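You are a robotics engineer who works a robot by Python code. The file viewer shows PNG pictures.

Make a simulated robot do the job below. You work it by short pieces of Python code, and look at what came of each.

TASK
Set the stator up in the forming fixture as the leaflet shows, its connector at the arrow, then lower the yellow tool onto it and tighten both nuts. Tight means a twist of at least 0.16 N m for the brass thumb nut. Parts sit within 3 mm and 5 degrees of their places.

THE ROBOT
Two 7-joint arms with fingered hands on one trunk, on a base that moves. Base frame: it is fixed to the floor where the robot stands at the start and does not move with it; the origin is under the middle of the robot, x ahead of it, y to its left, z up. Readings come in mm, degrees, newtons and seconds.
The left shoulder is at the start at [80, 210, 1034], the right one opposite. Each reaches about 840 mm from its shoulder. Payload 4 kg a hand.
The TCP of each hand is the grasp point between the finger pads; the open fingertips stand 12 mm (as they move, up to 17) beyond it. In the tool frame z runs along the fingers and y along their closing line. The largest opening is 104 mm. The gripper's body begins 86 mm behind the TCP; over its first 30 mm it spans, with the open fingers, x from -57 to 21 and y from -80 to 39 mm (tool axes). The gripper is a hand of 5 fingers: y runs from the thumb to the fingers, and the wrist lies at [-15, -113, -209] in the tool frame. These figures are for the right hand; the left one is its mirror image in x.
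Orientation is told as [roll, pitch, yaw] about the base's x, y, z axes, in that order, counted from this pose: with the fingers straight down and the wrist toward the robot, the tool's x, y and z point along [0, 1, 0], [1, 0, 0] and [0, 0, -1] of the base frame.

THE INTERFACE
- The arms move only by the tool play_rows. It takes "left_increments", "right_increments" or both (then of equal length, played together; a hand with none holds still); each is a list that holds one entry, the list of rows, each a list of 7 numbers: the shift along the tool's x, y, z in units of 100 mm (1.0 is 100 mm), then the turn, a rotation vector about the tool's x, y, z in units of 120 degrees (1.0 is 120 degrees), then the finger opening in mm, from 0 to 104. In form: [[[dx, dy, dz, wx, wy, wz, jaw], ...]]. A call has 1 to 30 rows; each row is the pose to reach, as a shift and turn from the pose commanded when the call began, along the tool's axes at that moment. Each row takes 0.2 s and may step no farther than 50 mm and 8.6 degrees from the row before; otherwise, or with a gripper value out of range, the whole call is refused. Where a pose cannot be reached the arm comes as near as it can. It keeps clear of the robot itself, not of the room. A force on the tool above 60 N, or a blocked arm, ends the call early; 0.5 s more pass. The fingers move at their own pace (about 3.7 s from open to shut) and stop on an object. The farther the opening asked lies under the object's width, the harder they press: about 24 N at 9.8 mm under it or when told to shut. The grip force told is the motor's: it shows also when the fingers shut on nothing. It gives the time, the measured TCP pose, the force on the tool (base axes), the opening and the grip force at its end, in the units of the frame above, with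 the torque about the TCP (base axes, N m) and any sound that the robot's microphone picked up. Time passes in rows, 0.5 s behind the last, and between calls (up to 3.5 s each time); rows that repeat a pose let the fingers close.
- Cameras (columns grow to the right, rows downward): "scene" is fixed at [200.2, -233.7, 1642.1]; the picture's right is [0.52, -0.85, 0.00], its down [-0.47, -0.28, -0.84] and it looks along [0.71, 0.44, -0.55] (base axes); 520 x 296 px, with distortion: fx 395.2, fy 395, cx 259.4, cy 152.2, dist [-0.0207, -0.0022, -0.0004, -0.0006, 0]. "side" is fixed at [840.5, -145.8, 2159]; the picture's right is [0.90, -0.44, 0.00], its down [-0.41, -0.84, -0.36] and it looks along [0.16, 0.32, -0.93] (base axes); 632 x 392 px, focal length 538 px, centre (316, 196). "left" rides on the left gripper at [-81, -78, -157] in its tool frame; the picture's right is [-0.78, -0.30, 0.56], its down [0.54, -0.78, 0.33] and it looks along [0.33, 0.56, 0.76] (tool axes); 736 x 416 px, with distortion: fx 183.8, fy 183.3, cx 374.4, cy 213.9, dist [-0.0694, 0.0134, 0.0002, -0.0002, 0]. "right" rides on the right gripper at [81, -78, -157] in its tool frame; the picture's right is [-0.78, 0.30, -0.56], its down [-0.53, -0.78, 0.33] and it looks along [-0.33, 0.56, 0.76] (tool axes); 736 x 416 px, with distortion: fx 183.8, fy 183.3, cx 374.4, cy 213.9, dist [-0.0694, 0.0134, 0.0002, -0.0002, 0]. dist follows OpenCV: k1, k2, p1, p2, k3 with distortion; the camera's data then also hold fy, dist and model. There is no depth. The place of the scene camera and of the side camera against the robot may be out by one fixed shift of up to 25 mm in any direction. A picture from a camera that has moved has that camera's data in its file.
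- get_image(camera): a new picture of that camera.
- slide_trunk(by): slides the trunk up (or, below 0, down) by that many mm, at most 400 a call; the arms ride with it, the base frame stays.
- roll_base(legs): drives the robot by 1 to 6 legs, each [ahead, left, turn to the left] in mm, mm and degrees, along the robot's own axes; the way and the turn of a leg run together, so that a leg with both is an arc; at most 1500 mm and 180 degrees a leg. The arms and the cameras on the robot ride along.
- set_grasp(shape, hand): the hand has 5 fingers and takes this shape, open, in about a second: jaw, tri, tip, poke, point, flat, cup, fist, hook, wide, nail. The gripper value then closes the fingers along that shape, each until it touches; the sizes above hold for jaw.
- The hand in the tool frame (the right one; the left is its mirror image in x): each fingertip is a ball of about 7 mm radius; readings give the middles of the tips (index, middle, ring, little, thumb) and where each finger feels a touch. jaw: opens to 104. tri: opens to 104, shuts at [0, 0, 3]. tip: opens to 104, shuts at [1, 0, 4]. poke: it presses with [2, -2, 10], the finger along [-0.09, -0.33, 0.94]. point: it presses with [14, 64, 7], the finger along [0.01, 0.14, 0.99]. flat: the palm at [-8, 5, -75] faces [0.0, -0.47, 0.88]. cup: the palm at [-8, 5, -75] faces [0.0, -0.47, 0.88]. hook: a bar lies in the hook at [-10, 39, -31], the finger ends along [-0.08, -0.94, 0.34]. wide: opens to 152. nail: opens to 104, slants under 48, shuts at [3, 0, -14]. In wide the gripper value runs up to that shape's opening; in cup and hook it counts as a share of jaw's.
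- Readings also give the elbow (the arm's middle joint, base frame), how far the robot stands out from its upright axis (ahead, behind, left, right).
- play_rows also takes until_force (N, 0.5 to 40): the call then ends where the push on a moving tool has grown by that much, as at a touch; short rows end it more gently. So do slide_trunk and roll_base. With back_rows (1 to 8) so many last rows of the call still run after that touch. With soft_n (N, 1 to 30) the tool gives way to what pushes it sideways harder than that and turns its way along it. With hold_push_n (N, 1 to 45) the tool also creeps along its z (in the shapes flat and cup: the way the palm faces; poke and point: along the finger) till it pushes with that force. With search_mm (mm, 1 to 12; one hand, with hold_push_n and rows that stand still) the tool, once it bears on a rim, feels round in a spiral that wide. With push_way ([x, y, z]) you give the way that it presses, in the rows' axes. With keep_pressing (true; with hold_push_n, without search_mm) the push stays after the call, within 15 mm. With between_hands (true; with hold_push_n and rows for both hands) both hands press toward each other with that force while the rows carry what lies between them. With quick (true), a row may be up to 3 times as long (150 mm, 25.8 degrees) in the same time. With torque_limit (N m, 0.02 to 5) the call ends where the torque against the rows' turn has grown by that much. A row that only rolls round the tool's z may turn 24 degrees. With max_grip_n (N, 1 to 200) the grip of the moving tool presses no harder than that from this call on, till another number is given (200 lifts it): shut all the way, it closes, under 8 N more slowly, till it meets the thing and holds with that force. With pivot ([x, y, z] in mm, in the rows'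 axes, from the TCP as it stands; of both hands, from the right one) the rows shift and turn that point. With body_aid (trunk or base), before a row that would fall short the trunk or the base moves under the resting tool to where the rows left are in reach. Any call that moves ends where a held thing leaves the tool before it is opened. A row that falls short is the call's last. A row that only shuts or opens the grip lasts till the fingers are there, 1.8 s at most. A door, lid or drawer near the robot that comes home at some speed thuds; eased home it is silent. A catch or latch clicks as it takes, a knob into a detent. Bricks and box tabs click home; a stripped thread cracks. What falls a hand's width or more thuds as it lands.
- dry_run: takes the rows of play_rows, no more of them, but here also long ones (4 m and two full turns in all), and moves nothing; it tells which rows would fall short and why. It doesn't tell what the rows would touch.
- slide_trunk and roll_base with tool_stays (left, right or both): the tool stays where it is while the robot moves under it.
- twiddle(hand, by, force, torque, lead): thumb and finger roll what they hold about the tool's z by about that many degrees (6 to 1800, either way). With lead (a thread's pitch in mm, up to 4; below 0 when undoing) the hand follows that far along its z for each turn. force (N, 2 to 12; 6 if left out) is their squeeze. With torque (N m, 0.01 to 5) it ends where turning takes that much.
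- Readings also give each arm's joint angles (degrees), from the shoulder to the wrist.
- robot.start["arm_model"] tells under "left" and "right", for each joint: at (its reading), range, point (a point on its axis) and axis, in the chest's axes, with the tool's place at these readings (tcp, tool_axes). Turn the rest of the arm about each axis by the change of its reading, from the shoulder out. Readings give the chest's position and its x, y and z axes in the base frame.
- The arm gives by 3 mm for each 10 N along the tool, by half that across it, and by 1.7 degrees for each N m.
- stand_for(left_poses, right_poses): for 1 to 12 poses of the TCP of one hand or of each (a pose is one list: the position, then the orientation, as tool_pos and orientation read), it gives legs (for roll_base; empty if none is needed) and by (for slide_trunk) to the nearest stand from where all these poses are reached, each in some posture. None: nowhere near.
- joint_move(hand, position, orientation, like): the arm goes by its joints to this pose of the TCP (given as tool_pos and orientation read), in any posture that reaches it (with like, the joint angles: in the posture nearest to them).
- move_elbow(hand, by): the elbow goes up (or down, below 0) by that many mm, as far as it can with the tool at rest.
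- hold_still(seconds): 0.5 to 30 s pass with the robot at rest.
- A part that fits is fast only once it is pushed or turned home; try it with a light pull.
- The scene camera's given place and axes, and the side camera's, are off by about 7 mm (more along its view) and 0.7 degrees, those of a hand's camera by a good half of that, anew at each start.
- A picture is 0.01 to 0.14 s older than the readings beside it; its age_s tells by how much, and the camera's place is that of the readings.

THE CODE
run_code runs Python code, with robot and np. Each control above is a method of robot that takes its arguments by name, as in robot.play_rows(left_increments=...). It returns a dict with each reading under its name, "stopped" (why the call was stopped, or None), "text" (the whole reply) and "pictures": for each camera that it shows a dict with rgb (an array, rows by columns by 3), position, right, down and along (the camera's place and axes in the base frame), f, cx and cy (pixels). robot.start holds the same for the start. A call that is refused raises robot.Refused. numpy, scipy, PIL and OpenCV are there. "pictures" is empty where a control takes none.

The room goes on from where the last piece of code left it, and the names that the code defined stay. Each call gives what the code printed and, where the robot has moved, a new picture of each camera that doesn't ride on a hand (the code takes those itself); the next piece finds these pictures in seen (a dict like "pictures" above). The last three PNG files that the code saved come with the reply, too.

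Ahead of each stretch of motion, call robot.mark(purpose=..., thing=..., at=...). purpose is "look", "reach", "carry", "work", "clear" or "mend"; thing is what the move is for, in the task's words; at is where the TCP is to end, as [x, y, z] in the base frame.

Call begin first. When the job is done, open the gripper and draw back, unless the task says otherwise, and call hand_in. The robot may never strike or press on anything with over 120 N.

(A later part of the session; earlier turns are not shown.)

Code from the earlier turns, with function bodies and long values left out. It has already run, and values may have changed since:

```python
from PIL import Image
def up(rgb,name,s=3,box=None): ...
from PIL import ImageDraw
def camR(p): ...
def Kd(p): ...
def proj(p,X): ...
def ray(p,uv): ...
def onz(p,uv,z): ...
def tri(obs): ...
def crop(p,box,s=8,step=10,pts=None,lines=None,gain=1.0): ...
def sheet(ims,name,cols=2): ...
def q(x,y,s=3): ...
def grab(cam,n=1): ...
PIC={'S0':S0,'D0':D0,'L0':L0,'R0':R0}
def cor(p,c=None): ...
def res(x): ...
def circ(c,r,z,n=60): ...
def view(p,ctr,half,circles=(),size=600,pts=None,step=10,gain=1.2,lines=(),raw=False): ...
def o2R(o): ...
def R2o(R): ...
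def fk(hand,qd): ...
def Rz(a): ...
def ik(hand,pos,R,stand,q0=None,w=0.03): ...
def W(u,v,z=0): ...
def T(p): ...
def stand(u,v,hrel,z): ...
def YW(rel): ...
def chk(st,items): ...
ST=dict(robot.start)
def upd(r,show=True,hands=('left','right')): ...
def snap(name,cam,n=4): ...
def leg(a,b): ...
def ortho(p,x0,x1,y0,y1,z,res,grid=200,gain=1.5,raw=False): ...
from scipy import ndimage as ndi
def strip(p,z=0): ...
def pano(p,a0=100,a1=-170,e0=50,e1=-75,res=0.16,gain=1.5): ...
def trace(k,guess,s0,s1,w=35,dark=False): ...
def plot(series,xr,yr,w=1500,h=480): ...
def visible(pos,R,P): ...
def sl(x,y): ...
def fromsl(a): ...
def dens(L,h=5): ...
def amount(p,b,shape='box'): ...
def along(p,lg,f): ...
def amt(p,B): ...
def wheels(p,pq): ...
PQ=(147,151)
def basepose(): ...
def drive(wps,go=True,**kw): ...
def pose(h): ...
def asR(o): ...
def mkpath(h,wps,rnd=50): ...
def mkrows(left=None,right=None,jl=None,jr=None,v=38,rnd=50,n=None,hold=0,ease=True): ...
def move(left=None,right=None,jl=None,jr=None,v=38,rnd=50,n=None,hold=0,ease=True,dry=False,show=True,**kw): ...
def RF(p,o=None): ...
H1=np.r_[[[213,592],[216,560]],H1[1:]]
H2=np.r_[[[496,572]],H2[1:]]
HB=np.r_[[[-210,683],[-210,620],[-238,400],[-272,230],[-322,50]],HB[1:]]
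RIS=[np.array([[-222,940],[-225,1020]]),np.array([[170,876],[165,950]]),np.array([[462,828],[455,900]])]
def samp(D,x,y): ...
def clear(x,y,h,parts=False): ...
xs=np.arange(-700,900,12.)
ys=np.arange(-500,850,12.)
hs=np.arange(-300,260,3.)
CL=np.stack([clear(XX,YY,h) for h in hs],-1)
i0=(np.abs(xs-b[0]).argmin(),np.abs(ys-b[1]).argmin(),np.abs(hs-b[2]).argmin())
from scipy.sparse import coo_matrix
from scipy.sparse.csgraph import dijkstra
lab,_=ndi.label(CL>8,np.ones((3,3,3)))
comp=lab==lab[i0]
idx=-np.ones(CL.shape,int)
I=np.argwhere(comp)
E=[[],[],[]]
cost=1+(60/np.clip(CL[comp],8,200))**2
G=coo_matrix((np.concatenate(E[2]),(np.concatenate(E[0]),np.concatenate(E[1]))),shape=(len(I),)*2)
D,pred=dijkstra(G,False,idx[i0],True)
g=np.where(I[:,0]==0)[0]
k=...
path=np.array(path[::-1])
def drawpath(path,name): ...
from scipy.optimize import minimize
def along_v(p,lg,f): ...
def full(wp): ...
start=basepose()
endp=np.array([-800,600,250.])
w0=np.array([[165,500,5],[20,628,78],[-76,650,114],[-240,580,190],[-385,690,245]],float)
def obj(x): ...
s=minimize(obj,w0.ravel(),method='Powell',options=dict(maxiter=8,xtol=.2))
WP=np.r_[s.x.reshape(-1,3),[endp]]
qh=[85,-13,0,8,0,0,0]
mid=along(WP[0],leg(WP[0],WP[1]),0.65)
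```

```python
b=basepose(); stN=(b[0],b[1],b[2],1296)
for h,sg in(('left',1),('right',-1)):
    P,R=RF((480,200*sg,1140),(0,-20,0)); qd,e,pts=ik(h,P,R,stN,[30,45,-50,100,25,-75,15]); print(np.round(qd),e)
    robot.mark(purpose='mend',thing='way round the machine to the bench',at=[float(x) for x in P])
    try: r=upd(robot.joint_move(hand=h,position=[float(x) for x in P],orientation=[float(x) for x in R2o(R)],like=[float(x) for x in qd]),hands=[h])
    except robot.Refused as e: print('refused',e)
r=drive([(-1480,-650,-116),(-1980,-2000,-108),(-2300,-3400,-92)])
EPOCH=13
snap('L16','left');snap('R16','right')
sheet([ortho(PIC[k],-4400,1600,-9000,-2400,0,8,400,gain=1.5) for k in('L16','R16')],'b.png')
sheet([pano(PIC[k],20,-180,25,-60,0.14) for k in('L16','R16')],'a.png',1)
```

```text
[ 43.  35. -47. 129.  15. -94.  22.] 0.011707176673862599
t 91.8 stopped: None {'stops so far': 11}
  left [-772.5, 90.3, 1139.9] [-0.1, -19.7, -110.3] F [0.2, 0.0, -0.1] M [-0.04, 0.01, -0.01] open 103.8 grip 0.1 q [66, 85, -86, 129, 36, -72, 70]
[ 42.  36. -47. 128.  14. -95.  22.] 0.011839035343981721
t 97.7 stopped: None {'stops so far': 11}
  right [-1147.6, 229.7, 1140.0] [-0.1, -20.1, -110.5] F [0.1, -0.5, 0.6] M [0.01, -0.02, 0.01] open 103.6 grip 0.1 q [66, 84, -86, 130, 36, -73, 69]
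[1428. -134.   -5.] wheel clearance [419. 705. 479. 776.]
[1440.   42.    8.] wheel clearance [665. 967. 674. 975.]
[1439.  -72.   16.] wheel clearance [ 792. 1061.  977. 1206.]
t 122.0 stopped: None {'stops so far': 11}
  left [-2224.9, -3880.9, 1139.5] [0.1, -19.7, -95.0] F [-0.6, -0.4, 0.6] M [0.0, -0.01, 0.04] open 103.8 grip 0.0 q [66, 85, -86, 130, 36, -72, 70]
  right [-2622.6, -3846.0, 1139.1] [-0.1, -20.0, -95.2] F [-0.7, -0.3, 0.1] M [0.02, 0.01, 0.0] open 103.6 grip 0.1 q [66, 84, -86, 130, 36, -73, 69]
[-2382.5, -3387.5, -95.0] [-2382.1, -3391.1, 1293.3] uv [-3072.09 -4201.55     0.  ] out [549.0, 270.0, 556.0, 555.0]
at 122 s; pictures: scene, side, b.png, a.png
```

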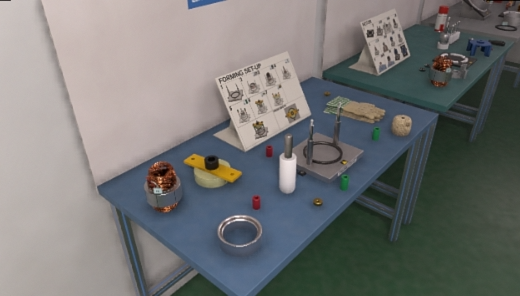

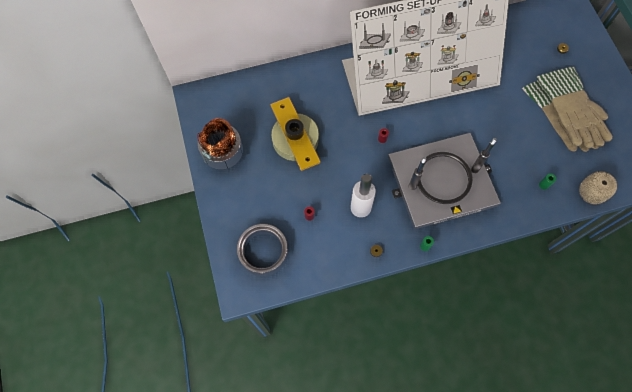

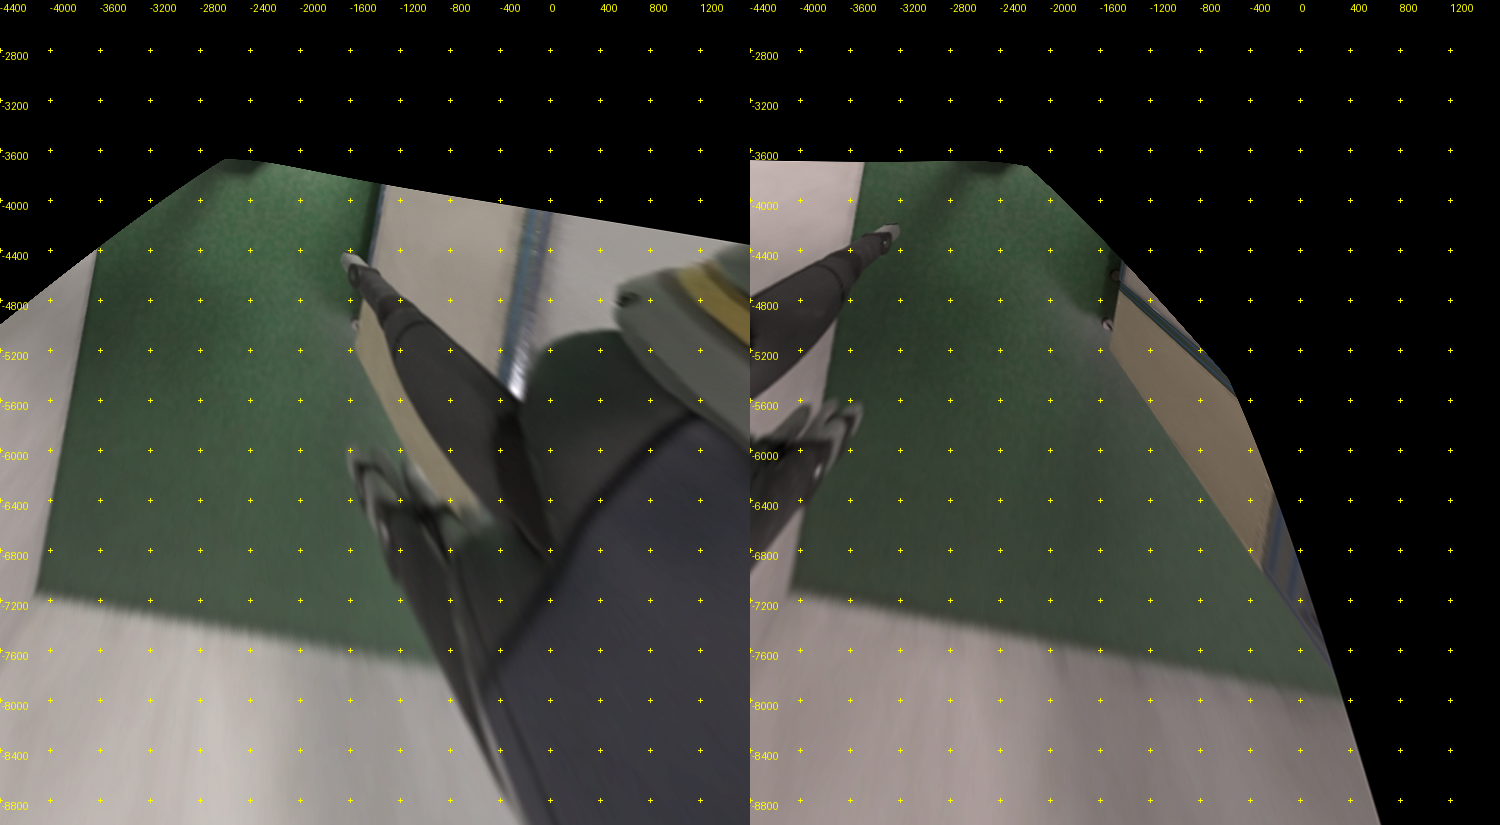

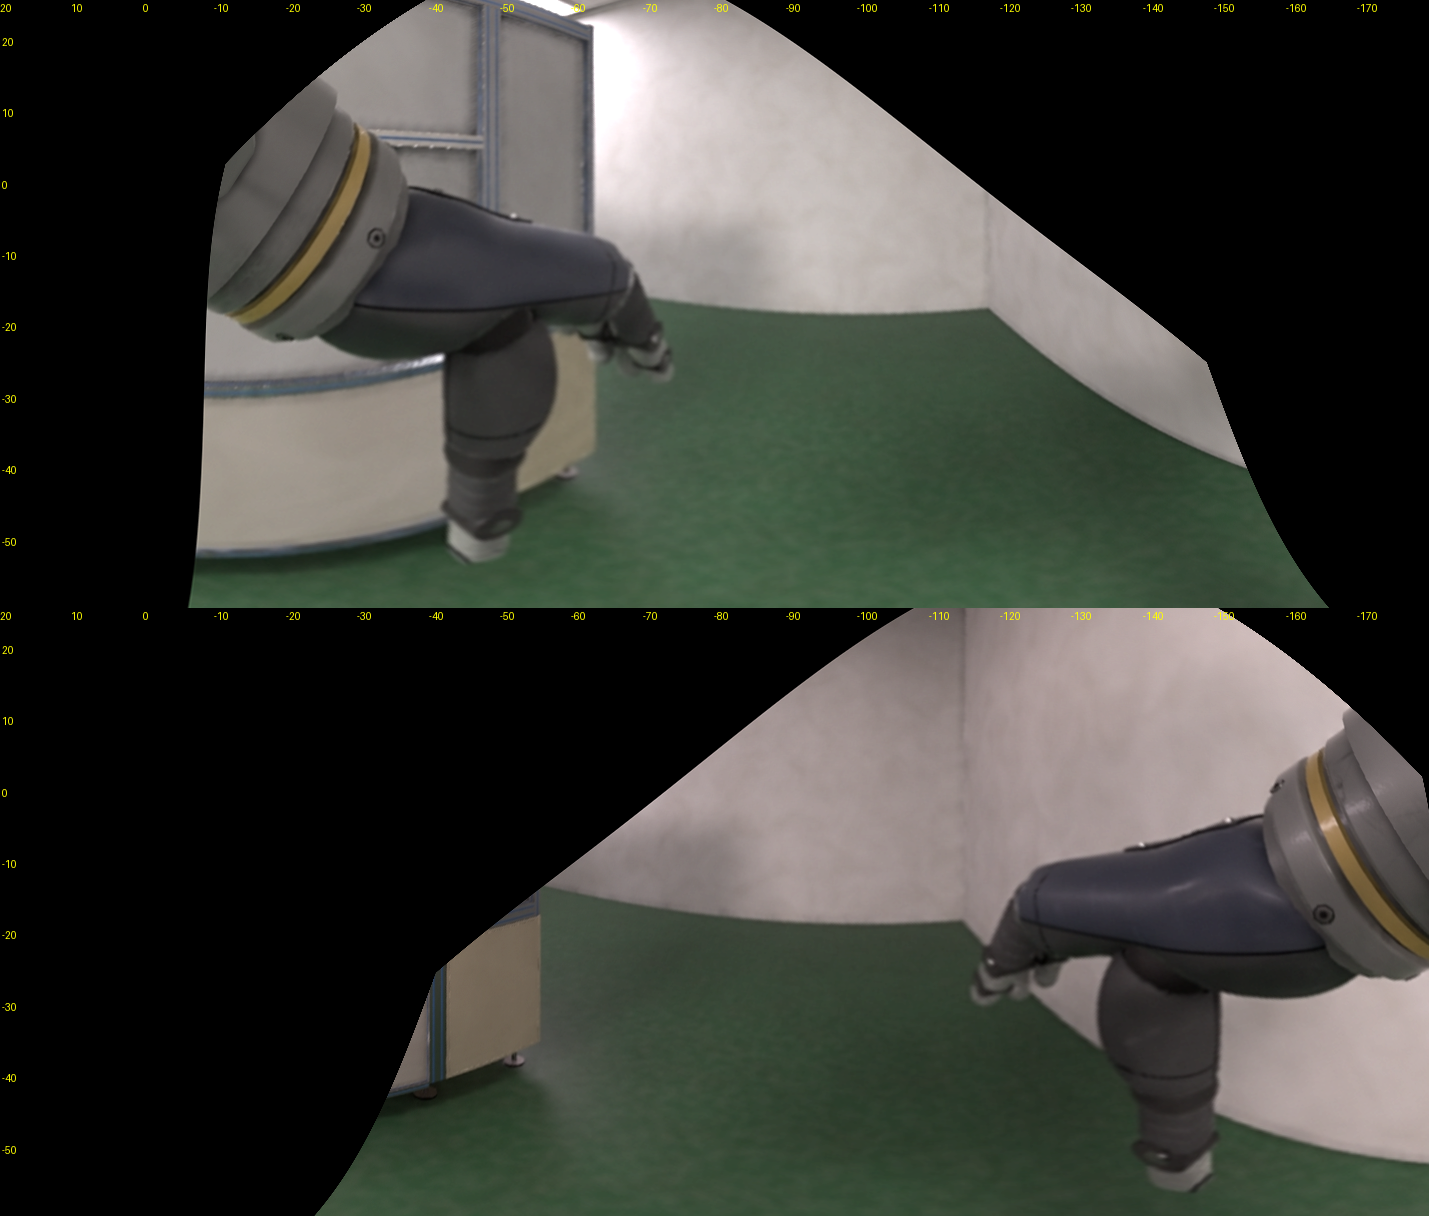

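```python
r=drive([(-2480,-4850,-88),(-1850,-5980,-25)])
EPOCH=14
snap('L17','left');snap('R17','right',6)
sheet([ortho(PIC[k],-2000,2400,-8400,-4000,0,6,400,gain=1.5) for k in('L17','R17')],'b.png')
sheet([pano(PIC[k],70,-90,25,-60,0.11) for k in('L17','R17')],'a.png',1)
```

```text
[1464.  -59.    7.] wheel clearance [1946. 2124. 2200. 2359.]
[1357. -103.   63.] wheel clearance [3247. 3403. 3508. 3652.]
t 138.4 stopped: None {'stops so far': 11, 'cut short': 'leg 2'}
  left [-1337.3, -5961.9, 1138.9] [0.0, -19.6, -23.9] F [0.0, 0.2, -0.3] M [-0.02, 0.03, -0.04] open 103.8 grip 0.2 q [66, 85, -86, 130, 36, -72, 70]
  right [-1499.7, -6326.1, 1139.3] [0.0, -20.0, -24.1] F [-0.2, 0.2, 0.3] M [-0.03, 0.04, -0.01] open 103.6 grip 0.0 q [66, 84, -86, 130, 36, -73, 69]
[-1858.8, -5950.6, -23.9] [-1854.6, -5950.4, 1293.7] uv [-2105.49 -6630.89     0.  ] out [548.0, 270.0, 556.0, 556.0]
at 138 s; pictures: scene, side, b.png, a.png
```

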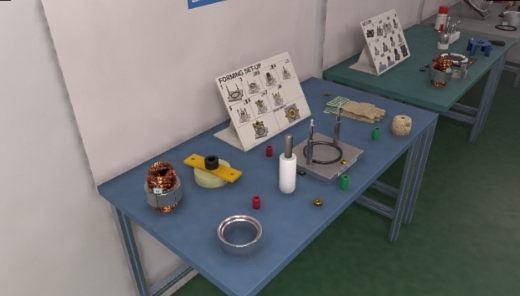

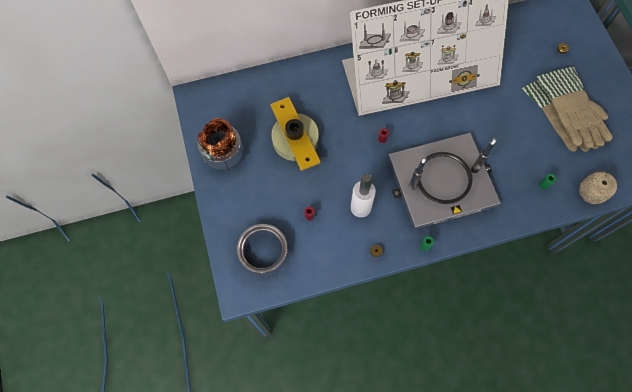

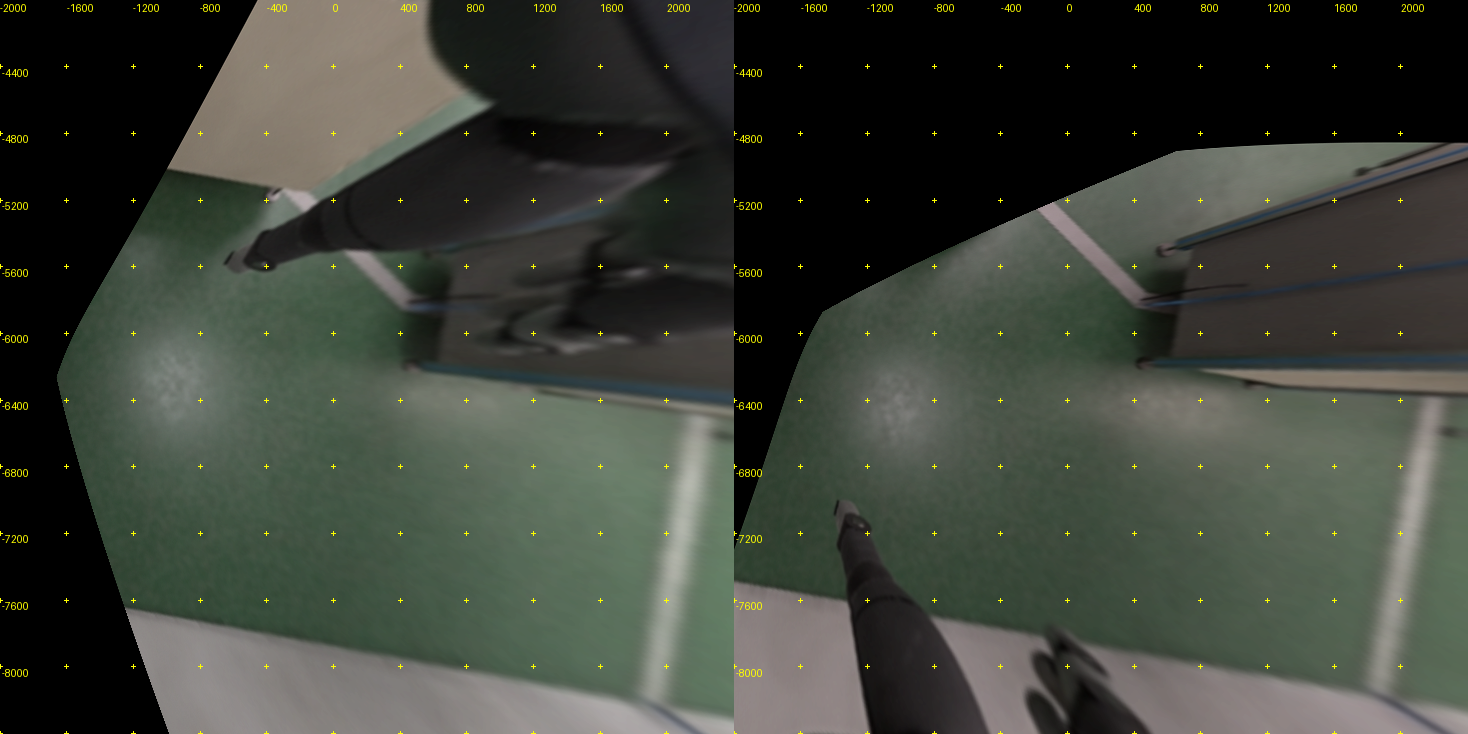

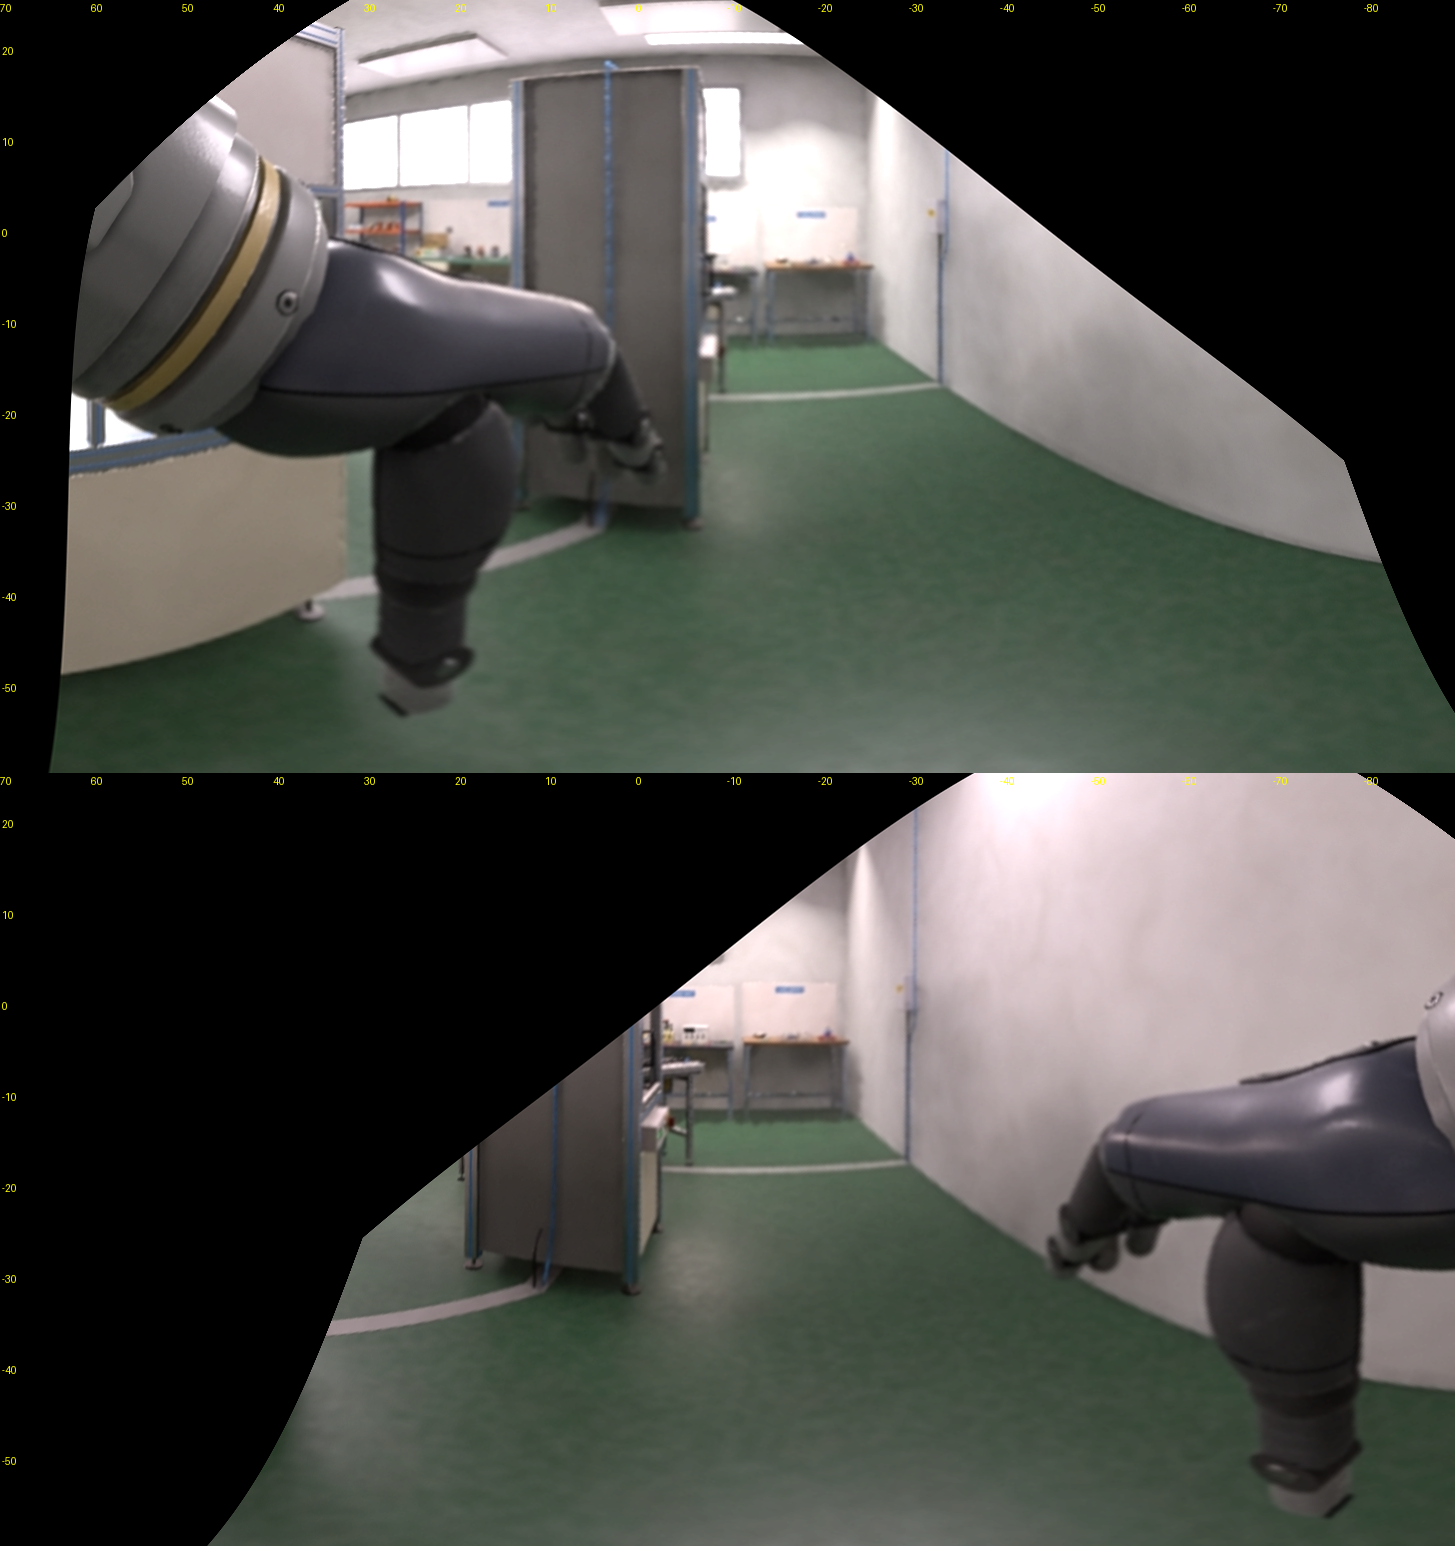

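```python
for h in('left','right'): r=upd(robot.move_elbow(hand=h,by=-235),hands=[h]); print(r['stands out'],r[h+'_elbow'])
r=drive([(-950,-6250,-5),(-130,-6200,74)])
EPOCH=15
snap('L18','left',6);snap('R18','right',6)
sheet([ortho(PIC[k],-800,2000,-6200,-2200,0,4,200,gain=1.5) for k in('L18','R18')],'b.png')
sheet([pano(PIC[k],150,-10,25,-75,0.12) for k in('L18','R18')],'a.png',1)
print(cor(PIC['L18'])['position'],cor(PIC['R18'])['position'],cor(PIC['L17'])['position'],cor(PIC['R17'])['position'])
```

```text
t 140.4 stopped: None {'stops so far': 11}
  left [-1337.7, -5961.8, 1139.8] [0.0, -19.5, -23.9] F [-0.4, -0.2, 0.3] M [0.01, -0.01, 0.03] open 103.8 grip 0.1 q [36, 33, -38, 130, 12, -97, 17]
[548.0, 270.0, 367.0, 556.0] [-1558.1, -5746.9, 1031.9]
t 142.6 stopped: None {'stops so far': 11}
  right [-1499.1, -6324.7, 1139.1] [-0.1, -20.0, -24.0] F [0.3, 0.2, 0.9] M [-0.01, 0.0, 0.0] open 103.6 grip 0.1 q [32, 31, -34, 130, 10, -97, 15]
[548.0, 270.0, 369.0, 352.0] [-1800.2, -6296.8, 1026.4]
[957. -64.  19.] wheel clearance [4084. 4380. 4091. 4392.]
[ 763. -459.   79.] wheel clearance [4160. 4285. 3926. 4003.]
t 153.2 stopped: None {'stops so far': 11, 'cut short': 'leg 2'}
  left [-189.4, -5681.4, 1141.0] [-0.1, -19.6, 72.8] F [0.4, -0.1, -0.7] M [-0.04, -0.03, -0.04] open 103.8 grip 0.1 q [36, 33, -39, 130, 12, -97, 18]
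  right [193.3, -5800.6, 1139.3] [-0.1, -19.9, 72.7] F [-0.2, -0.3, -0.2] M [0.01, -0.02, -0.01] open 103.6 grip 0.0 q [32, 31, -34, 130, 10, -97, 15]
[-140.7, -6197.1, 72.7] [-138.4, -6196.1, 1294.7] uv [ -371.79 -6572.05     0.  ] out [548.0, 270.0, 369.0, 353.0]
[ -150.42 -5829.01  1257.92] [   76.92 -5893.84  1264.34] [-1488.86 -5981.87  1258.52] [-1579.16 -6199.93  1263.85]
at 153 s; pictures: scene, side, b.png, a.png
```

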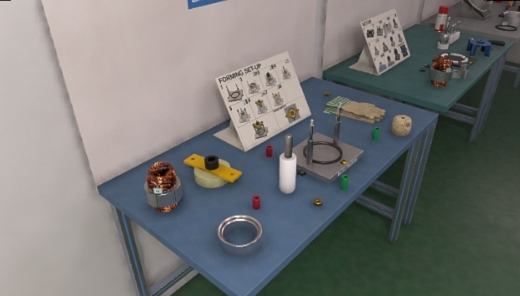

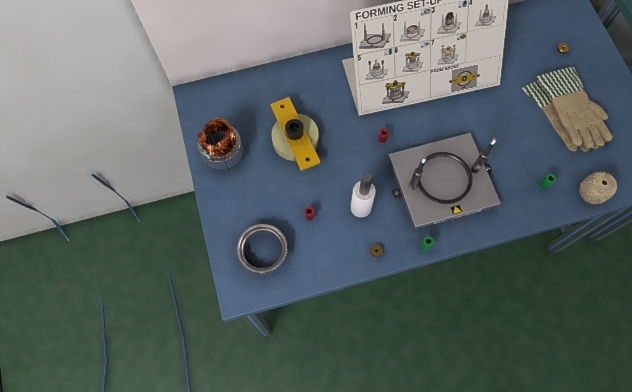

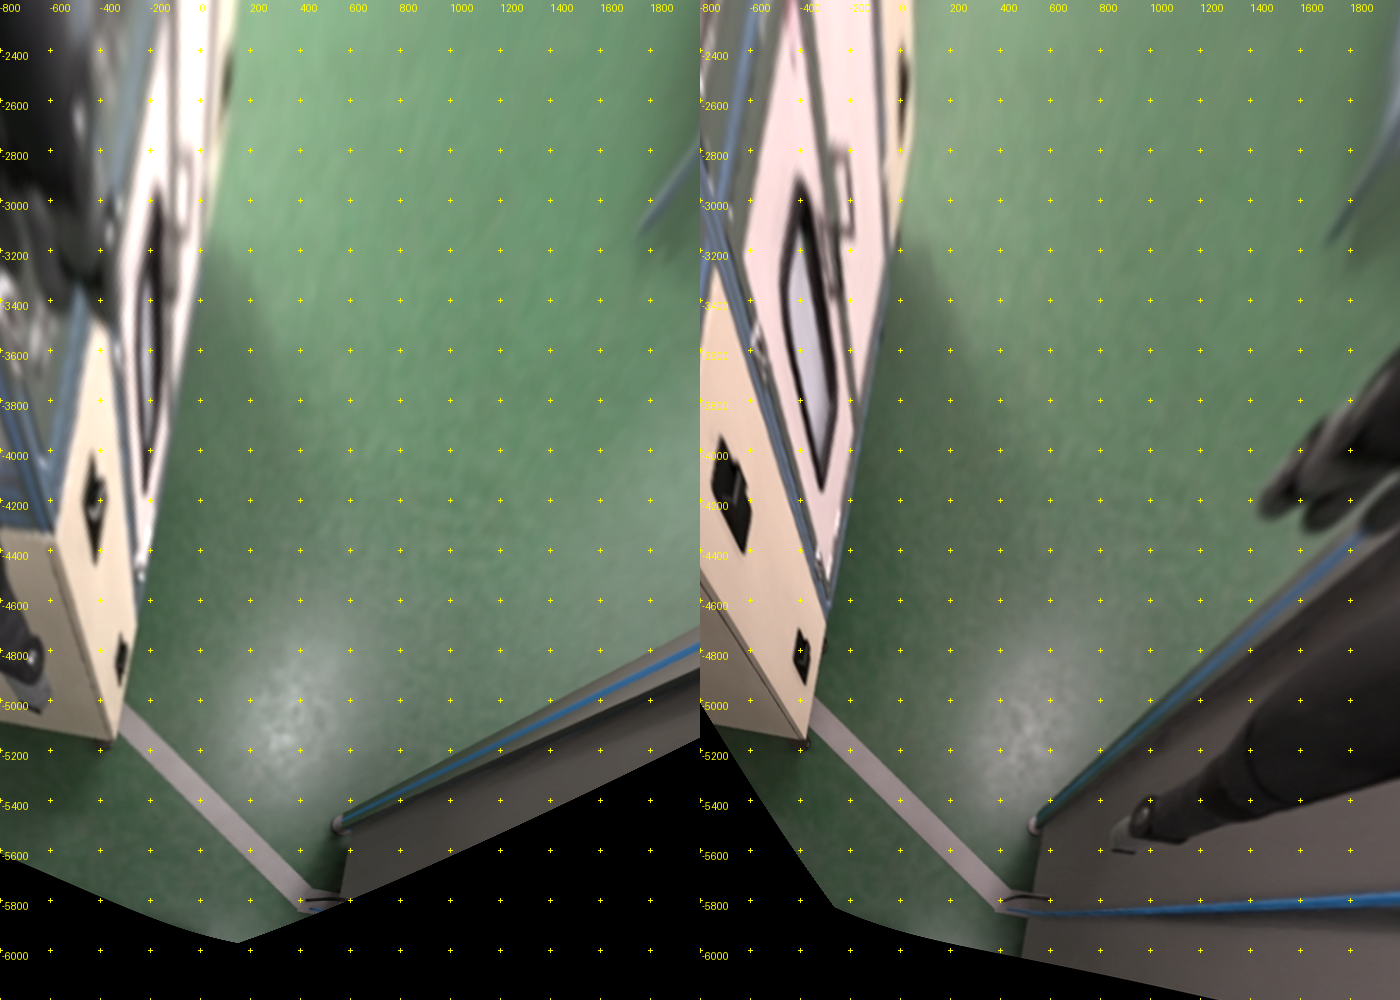

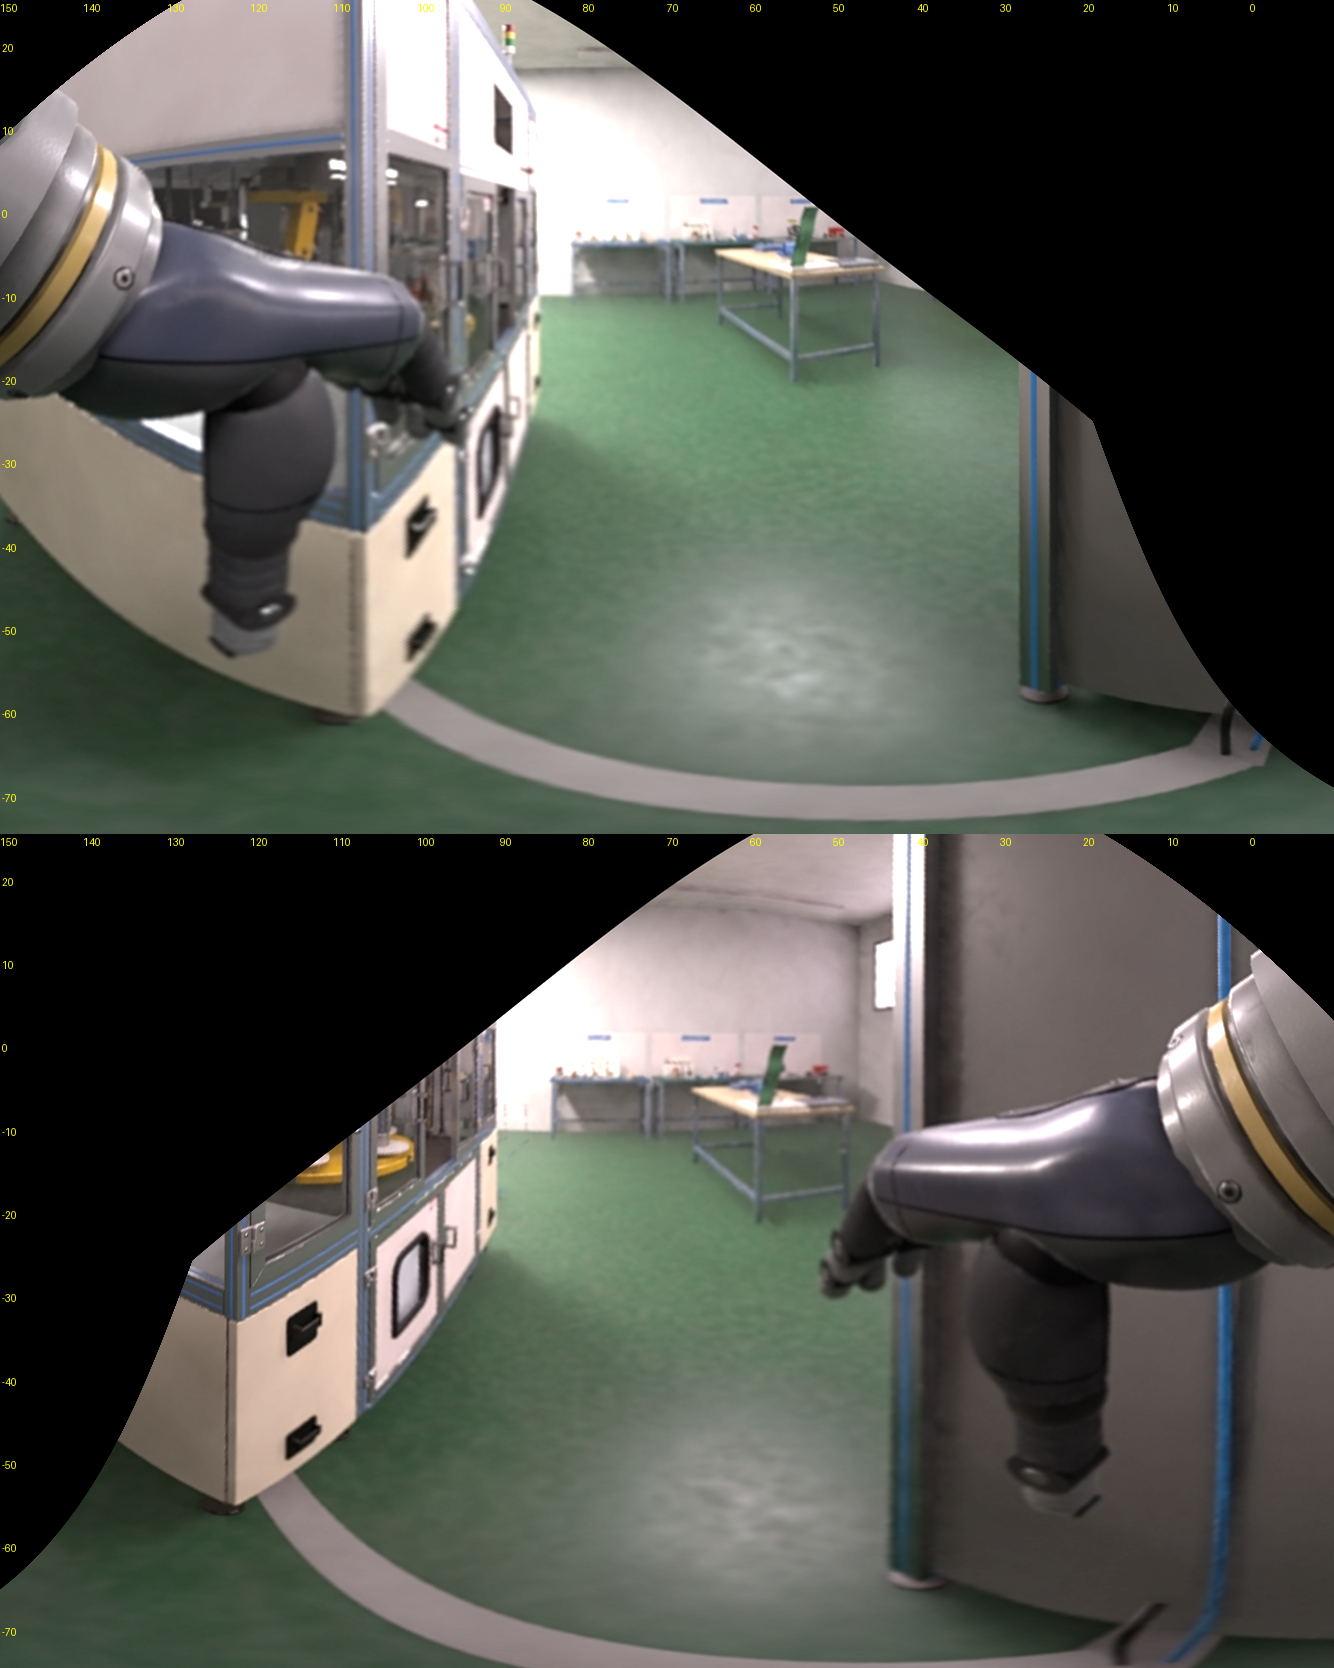

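```python
r=drive([(-5,-5990,80)])
if not r['stopped']: r=drive([(185,-4950,80)])
if not r['stopped']: r=drive([(620,-3580,78),(850,-2150,82)])
if not r['stopped']:
    robot.mark(purpose='reach',thing='support ring and stator',at=[865,240,825])
    r=drive([stand(-230,-800,0,0)[:3]])
EPOCH=16
snap('L19','left',6);snap('R19','right',6);snap('S19','scene',4);snap('D19','side',4)
up(PIC['L19']['rgb'],'a.png',2); up(PIC['R19']['rgb'],'b.png',2)
```

```text
[233. -82.   7.] wheel clearance [4014. 4065. 3723. 3777.]
t 155.7 stopped: None {'stops so far': 11}
  left [-121.4, -5486.9, 1140.5] [0.0, -19.7, 80.2] F [0.3, 0.2, -0.5] M [0.01, -0.01, 0.06] open 103.8 grip 0.1 q [36, 33, -39, 130, 12, -97, 18]
  right [273.1, -5554.8, 1140.0] [-0.1, -20.1, 80.1] F [-0.6, -0.6, 0.1] M [0.0, 0.04, 0.01] open 103.6 grip 0.0 q [32, 31, -34, 130, 10, -97, 15]
[-9.1, -5992.5, 80.1] [-5.7, -5989.6, 1293.4] uv [ -277.74 -6346.51     0.  ] out [548.0, 270.0, 369.0, 353.0]
[1059.  -10.   -0.] wheel clearance [2970. 3038. 2682. 2757.]
t 162.2 stopped: None {'stops so far': 11}
  left [72.8, -4447.7, 1140.2] [0.1, -19.8, 80.1] F [-0.3, 0.1, -0.3] M [-0.02, 0.05, -0.02] open 103.8 grip 0.0 q [36, 33, -39, 130, 12, -97, 18]
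  right [466.2, -4518.5, 1139.9] [-0.1, -20.1, 79.7] F [0.4, 0.3, -0.6] M [0.01, 0.03, -0.01] open 103.6 grip 0.1 q [32, 31, -34, 130, 10, -97, 15]
[184.6, -4954.9, 79.8] [185.8, -4952.1, 1293.8] uv [ -270.07 -5291.26     0.  ] out [547.0, 270.0, 369.0, 352.0]
[1432. -163.   -2.] wheel clearance [1654. 1814. 1400. 1585.]
[1449.   22.    4.] wheel clearance [ 703. 1003.  702. 1004.]
t 178.5 stopped: None {'stops so far': 11}
  left [657.6, -1668.8, 1141.1] [0.0, -19.8, 83.6] F [0.8, 0.0, 0.3] M [0.02, 0.01, -0.02] open 103.8 grip 0.0 q [36, 33, -39, 130, 12, -97, 18]
  right [1055.5, -1714.0, 1141.5] [0.0, -20.2, 83.2] F [0.3, -0.2, -0.2] M [0.01, -0.01, -0.01] open 103.6 grip 0.0 q [32, 31, -34, 130, 10, -97, 15]
[800.6, -2170.0, 83.7] [802.7, -2165.3, 1292.6] uv [ -151.72 -2440.48     0.  ] out [547.0, 270.0, 369.0, 353.0]
[1642.   26.   -4.] wheel clearance [611. 912. 580. 881.]
Traceback (most recent call last):
  File "code42", line 7, in <module>
    r=drive([stand(-230,-800,0,0)[:3]])
  File "code32", line 13, in drive
    r=upd(robot.roll_base(legs=legs,**kw)); print(r['robot x, y, heading'],r['chest position'],'uv',T(np.r_[basepose()[:2],0]),'out',r['stands out']); return r
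          ~~~~~~~~~~~~~~~^^^^^^^^^^^^^^^^
Refused: 1642.4123084121607 is not a number from -1500 to 1500
at 178 s; pictures: scene, side
```

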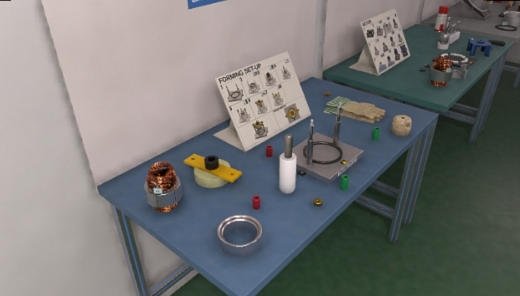

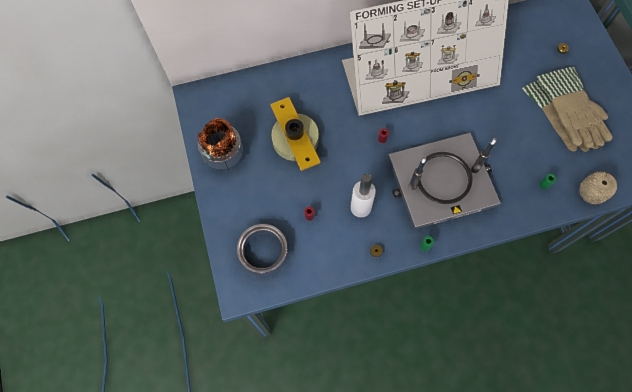

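```python
stB=stand(-170,-375,0,1375)
chk(stB,[('ring','left',W(-512,-59,822),YW(5)),('ringpl','left',W(0,0,846),YW(-15)),('stator','left',W(-550,239,899),YW(-20)),('statorpl','left',W(0,0,925),YW(30)),('statorup','left',W(0,0,1130),YW(30)),('mand','right',W(-235,-13,985),YW(35)),('mandup','right',W(-235,-13,1220),YW(35)),('mandup','right',W(0,0,1220),YW(20)),('gr1','left',W(-105,-157,835),YW(-50)),('gr2','right',W(261,-84,835),YW(-20)),('tool','left',W(-348,231,862),YW(35)),('tool','left',W(0,0,1120),YW(-63)),('nut1','left',W(-231,-136,805),YW(-30)),('post1','left',W(-89,0,1050),YW(-30)),('post2','right',W(89,0,1050),YW(0))])
r=drive([stand(-170,-1000,0,0)[:3]])
r=upd(robot.slide_trunk(by=82))
EPOCH=16
snap('L19','left',6);snap('R19','right',6);snap('S19','scene',4);snap('D19','side',4)
up(PIC['L19']['rgb'],'a.png',2); up(PIC['R19']['rgb'],'b.png',2)
```

```text
ring       left [ 41. -17.   5.  91.  33. -49. -57.] err 0.1 elbow [-306. -377. 1095.]
ringpl     left [-23.  33. -70.  59.  -6. -63.  79.] err 0.1 elbow [-335. -146. 1119.]
stator     left [ 41.  47. -41.  36.  58. -50. -51.] err 0.1 elbow [-524. -148. 1159.]
statorpl   left [-40.  48. -63.  52.   8. -97. 115.] err 0.1 elbow [-255. -120. 1166.]
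statorup   left [ -30.   80.  -84.   71.   49. -115.  123.] err 0.1 elbow [-247.  -32. 1323.]
mand       right [ 25.  28. -90. 105.   7. -73.  37.] err 0.1 elbow [ 119. -179. 1110.]
mandup     right [   2.   66.  -59.  115.   43. -107.   50.] err 0.0 elbow [  70.  -27. 1246.]
mandup     right [  50.   56.  -50.  133.   57. -112.   30.] err 0.0 elbow [ 235. -153. 1195.]
gr1        left [ -7. -23. -37.  93. -10. -38.  -7.] err 0.1 elbow [-408. -428. 1106.]
gr2        right [ 55. -11.   6.  90.  31. -53. -54.] err 0.0 elbow [ -24. -340. 1085.]
tool       left [ 15.  39. -60.  48.  -3. -61.  78.] err 0.0 elbow [-441. -125. 1138.]
tool       left [ -4.  56. -65.  95.  43. -78.  19.] err 0.0 elbow [-380.  -52. 1202.]
nut1       left [ -0. -35. -16.  95.   5. -26. -23.] err 0.0 elbow [-385. -486. 1141.]
post1      left [ 10.  37. -76. 107.  12. -86.  45.] err 0.0 elbow [-429. -128. 1132.]
post2      right [ 41.  -5. -21. 128.  10. -88. -18.] err 0.0 elbow [  16. -337. 1078.]
[1441.  -28.   -4.] wheel clearance [656. 957. 661. 961.]
t 186.9 stopped: None {'stops so far': 11}
  left [932.0, -242.8, 1141.3] [0.0, -19.8, 79.6] F [0.5, 0.3, 0.5] M [0.0, -0.01, 0.0] open 103.8 grip 0.0 q [36, 33, -39, 130, 12, -97, 18]
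  right [1325.5, -314.3, 1140.9] [-0.1, -20.1, 79.5] F [-0.3, 0.1, 0.1] M [-0.01, 0.02, -0.01] open 103.6 grip 0.0 q [32, 31, -34, 130, 10, -97, 15]
[1039.8, -752.0, 79.9] [1042.5, -747.4, 1294.2] uv [ -164.6 -1002.5     0. ] out [547.0, 270.0, 369.0, 353.0]
t 188.4 stopped: None {'stops so far': 11}
  left [932.7, -242.0, 1221.5] [0.1, -19.8, 79.7] F [0.1, 0.6, -1.2] M [0.02, -0.04, 0.0] open 103.8 grip 0.0 q [36, 33, -39, 130, 12, -97, 18]
  right [1324.9, -313.2, 1220.4] [-0.1, -20.0, 79.5] F [-0.4, 0.8, 0.1] M [0.01, 0.01, 0.02] open 103.6 grip 0.1 q [32, 31, -35, 130, 10, -97, 15]
at 188 s; pictures: scene, side, a.png, b.png
```

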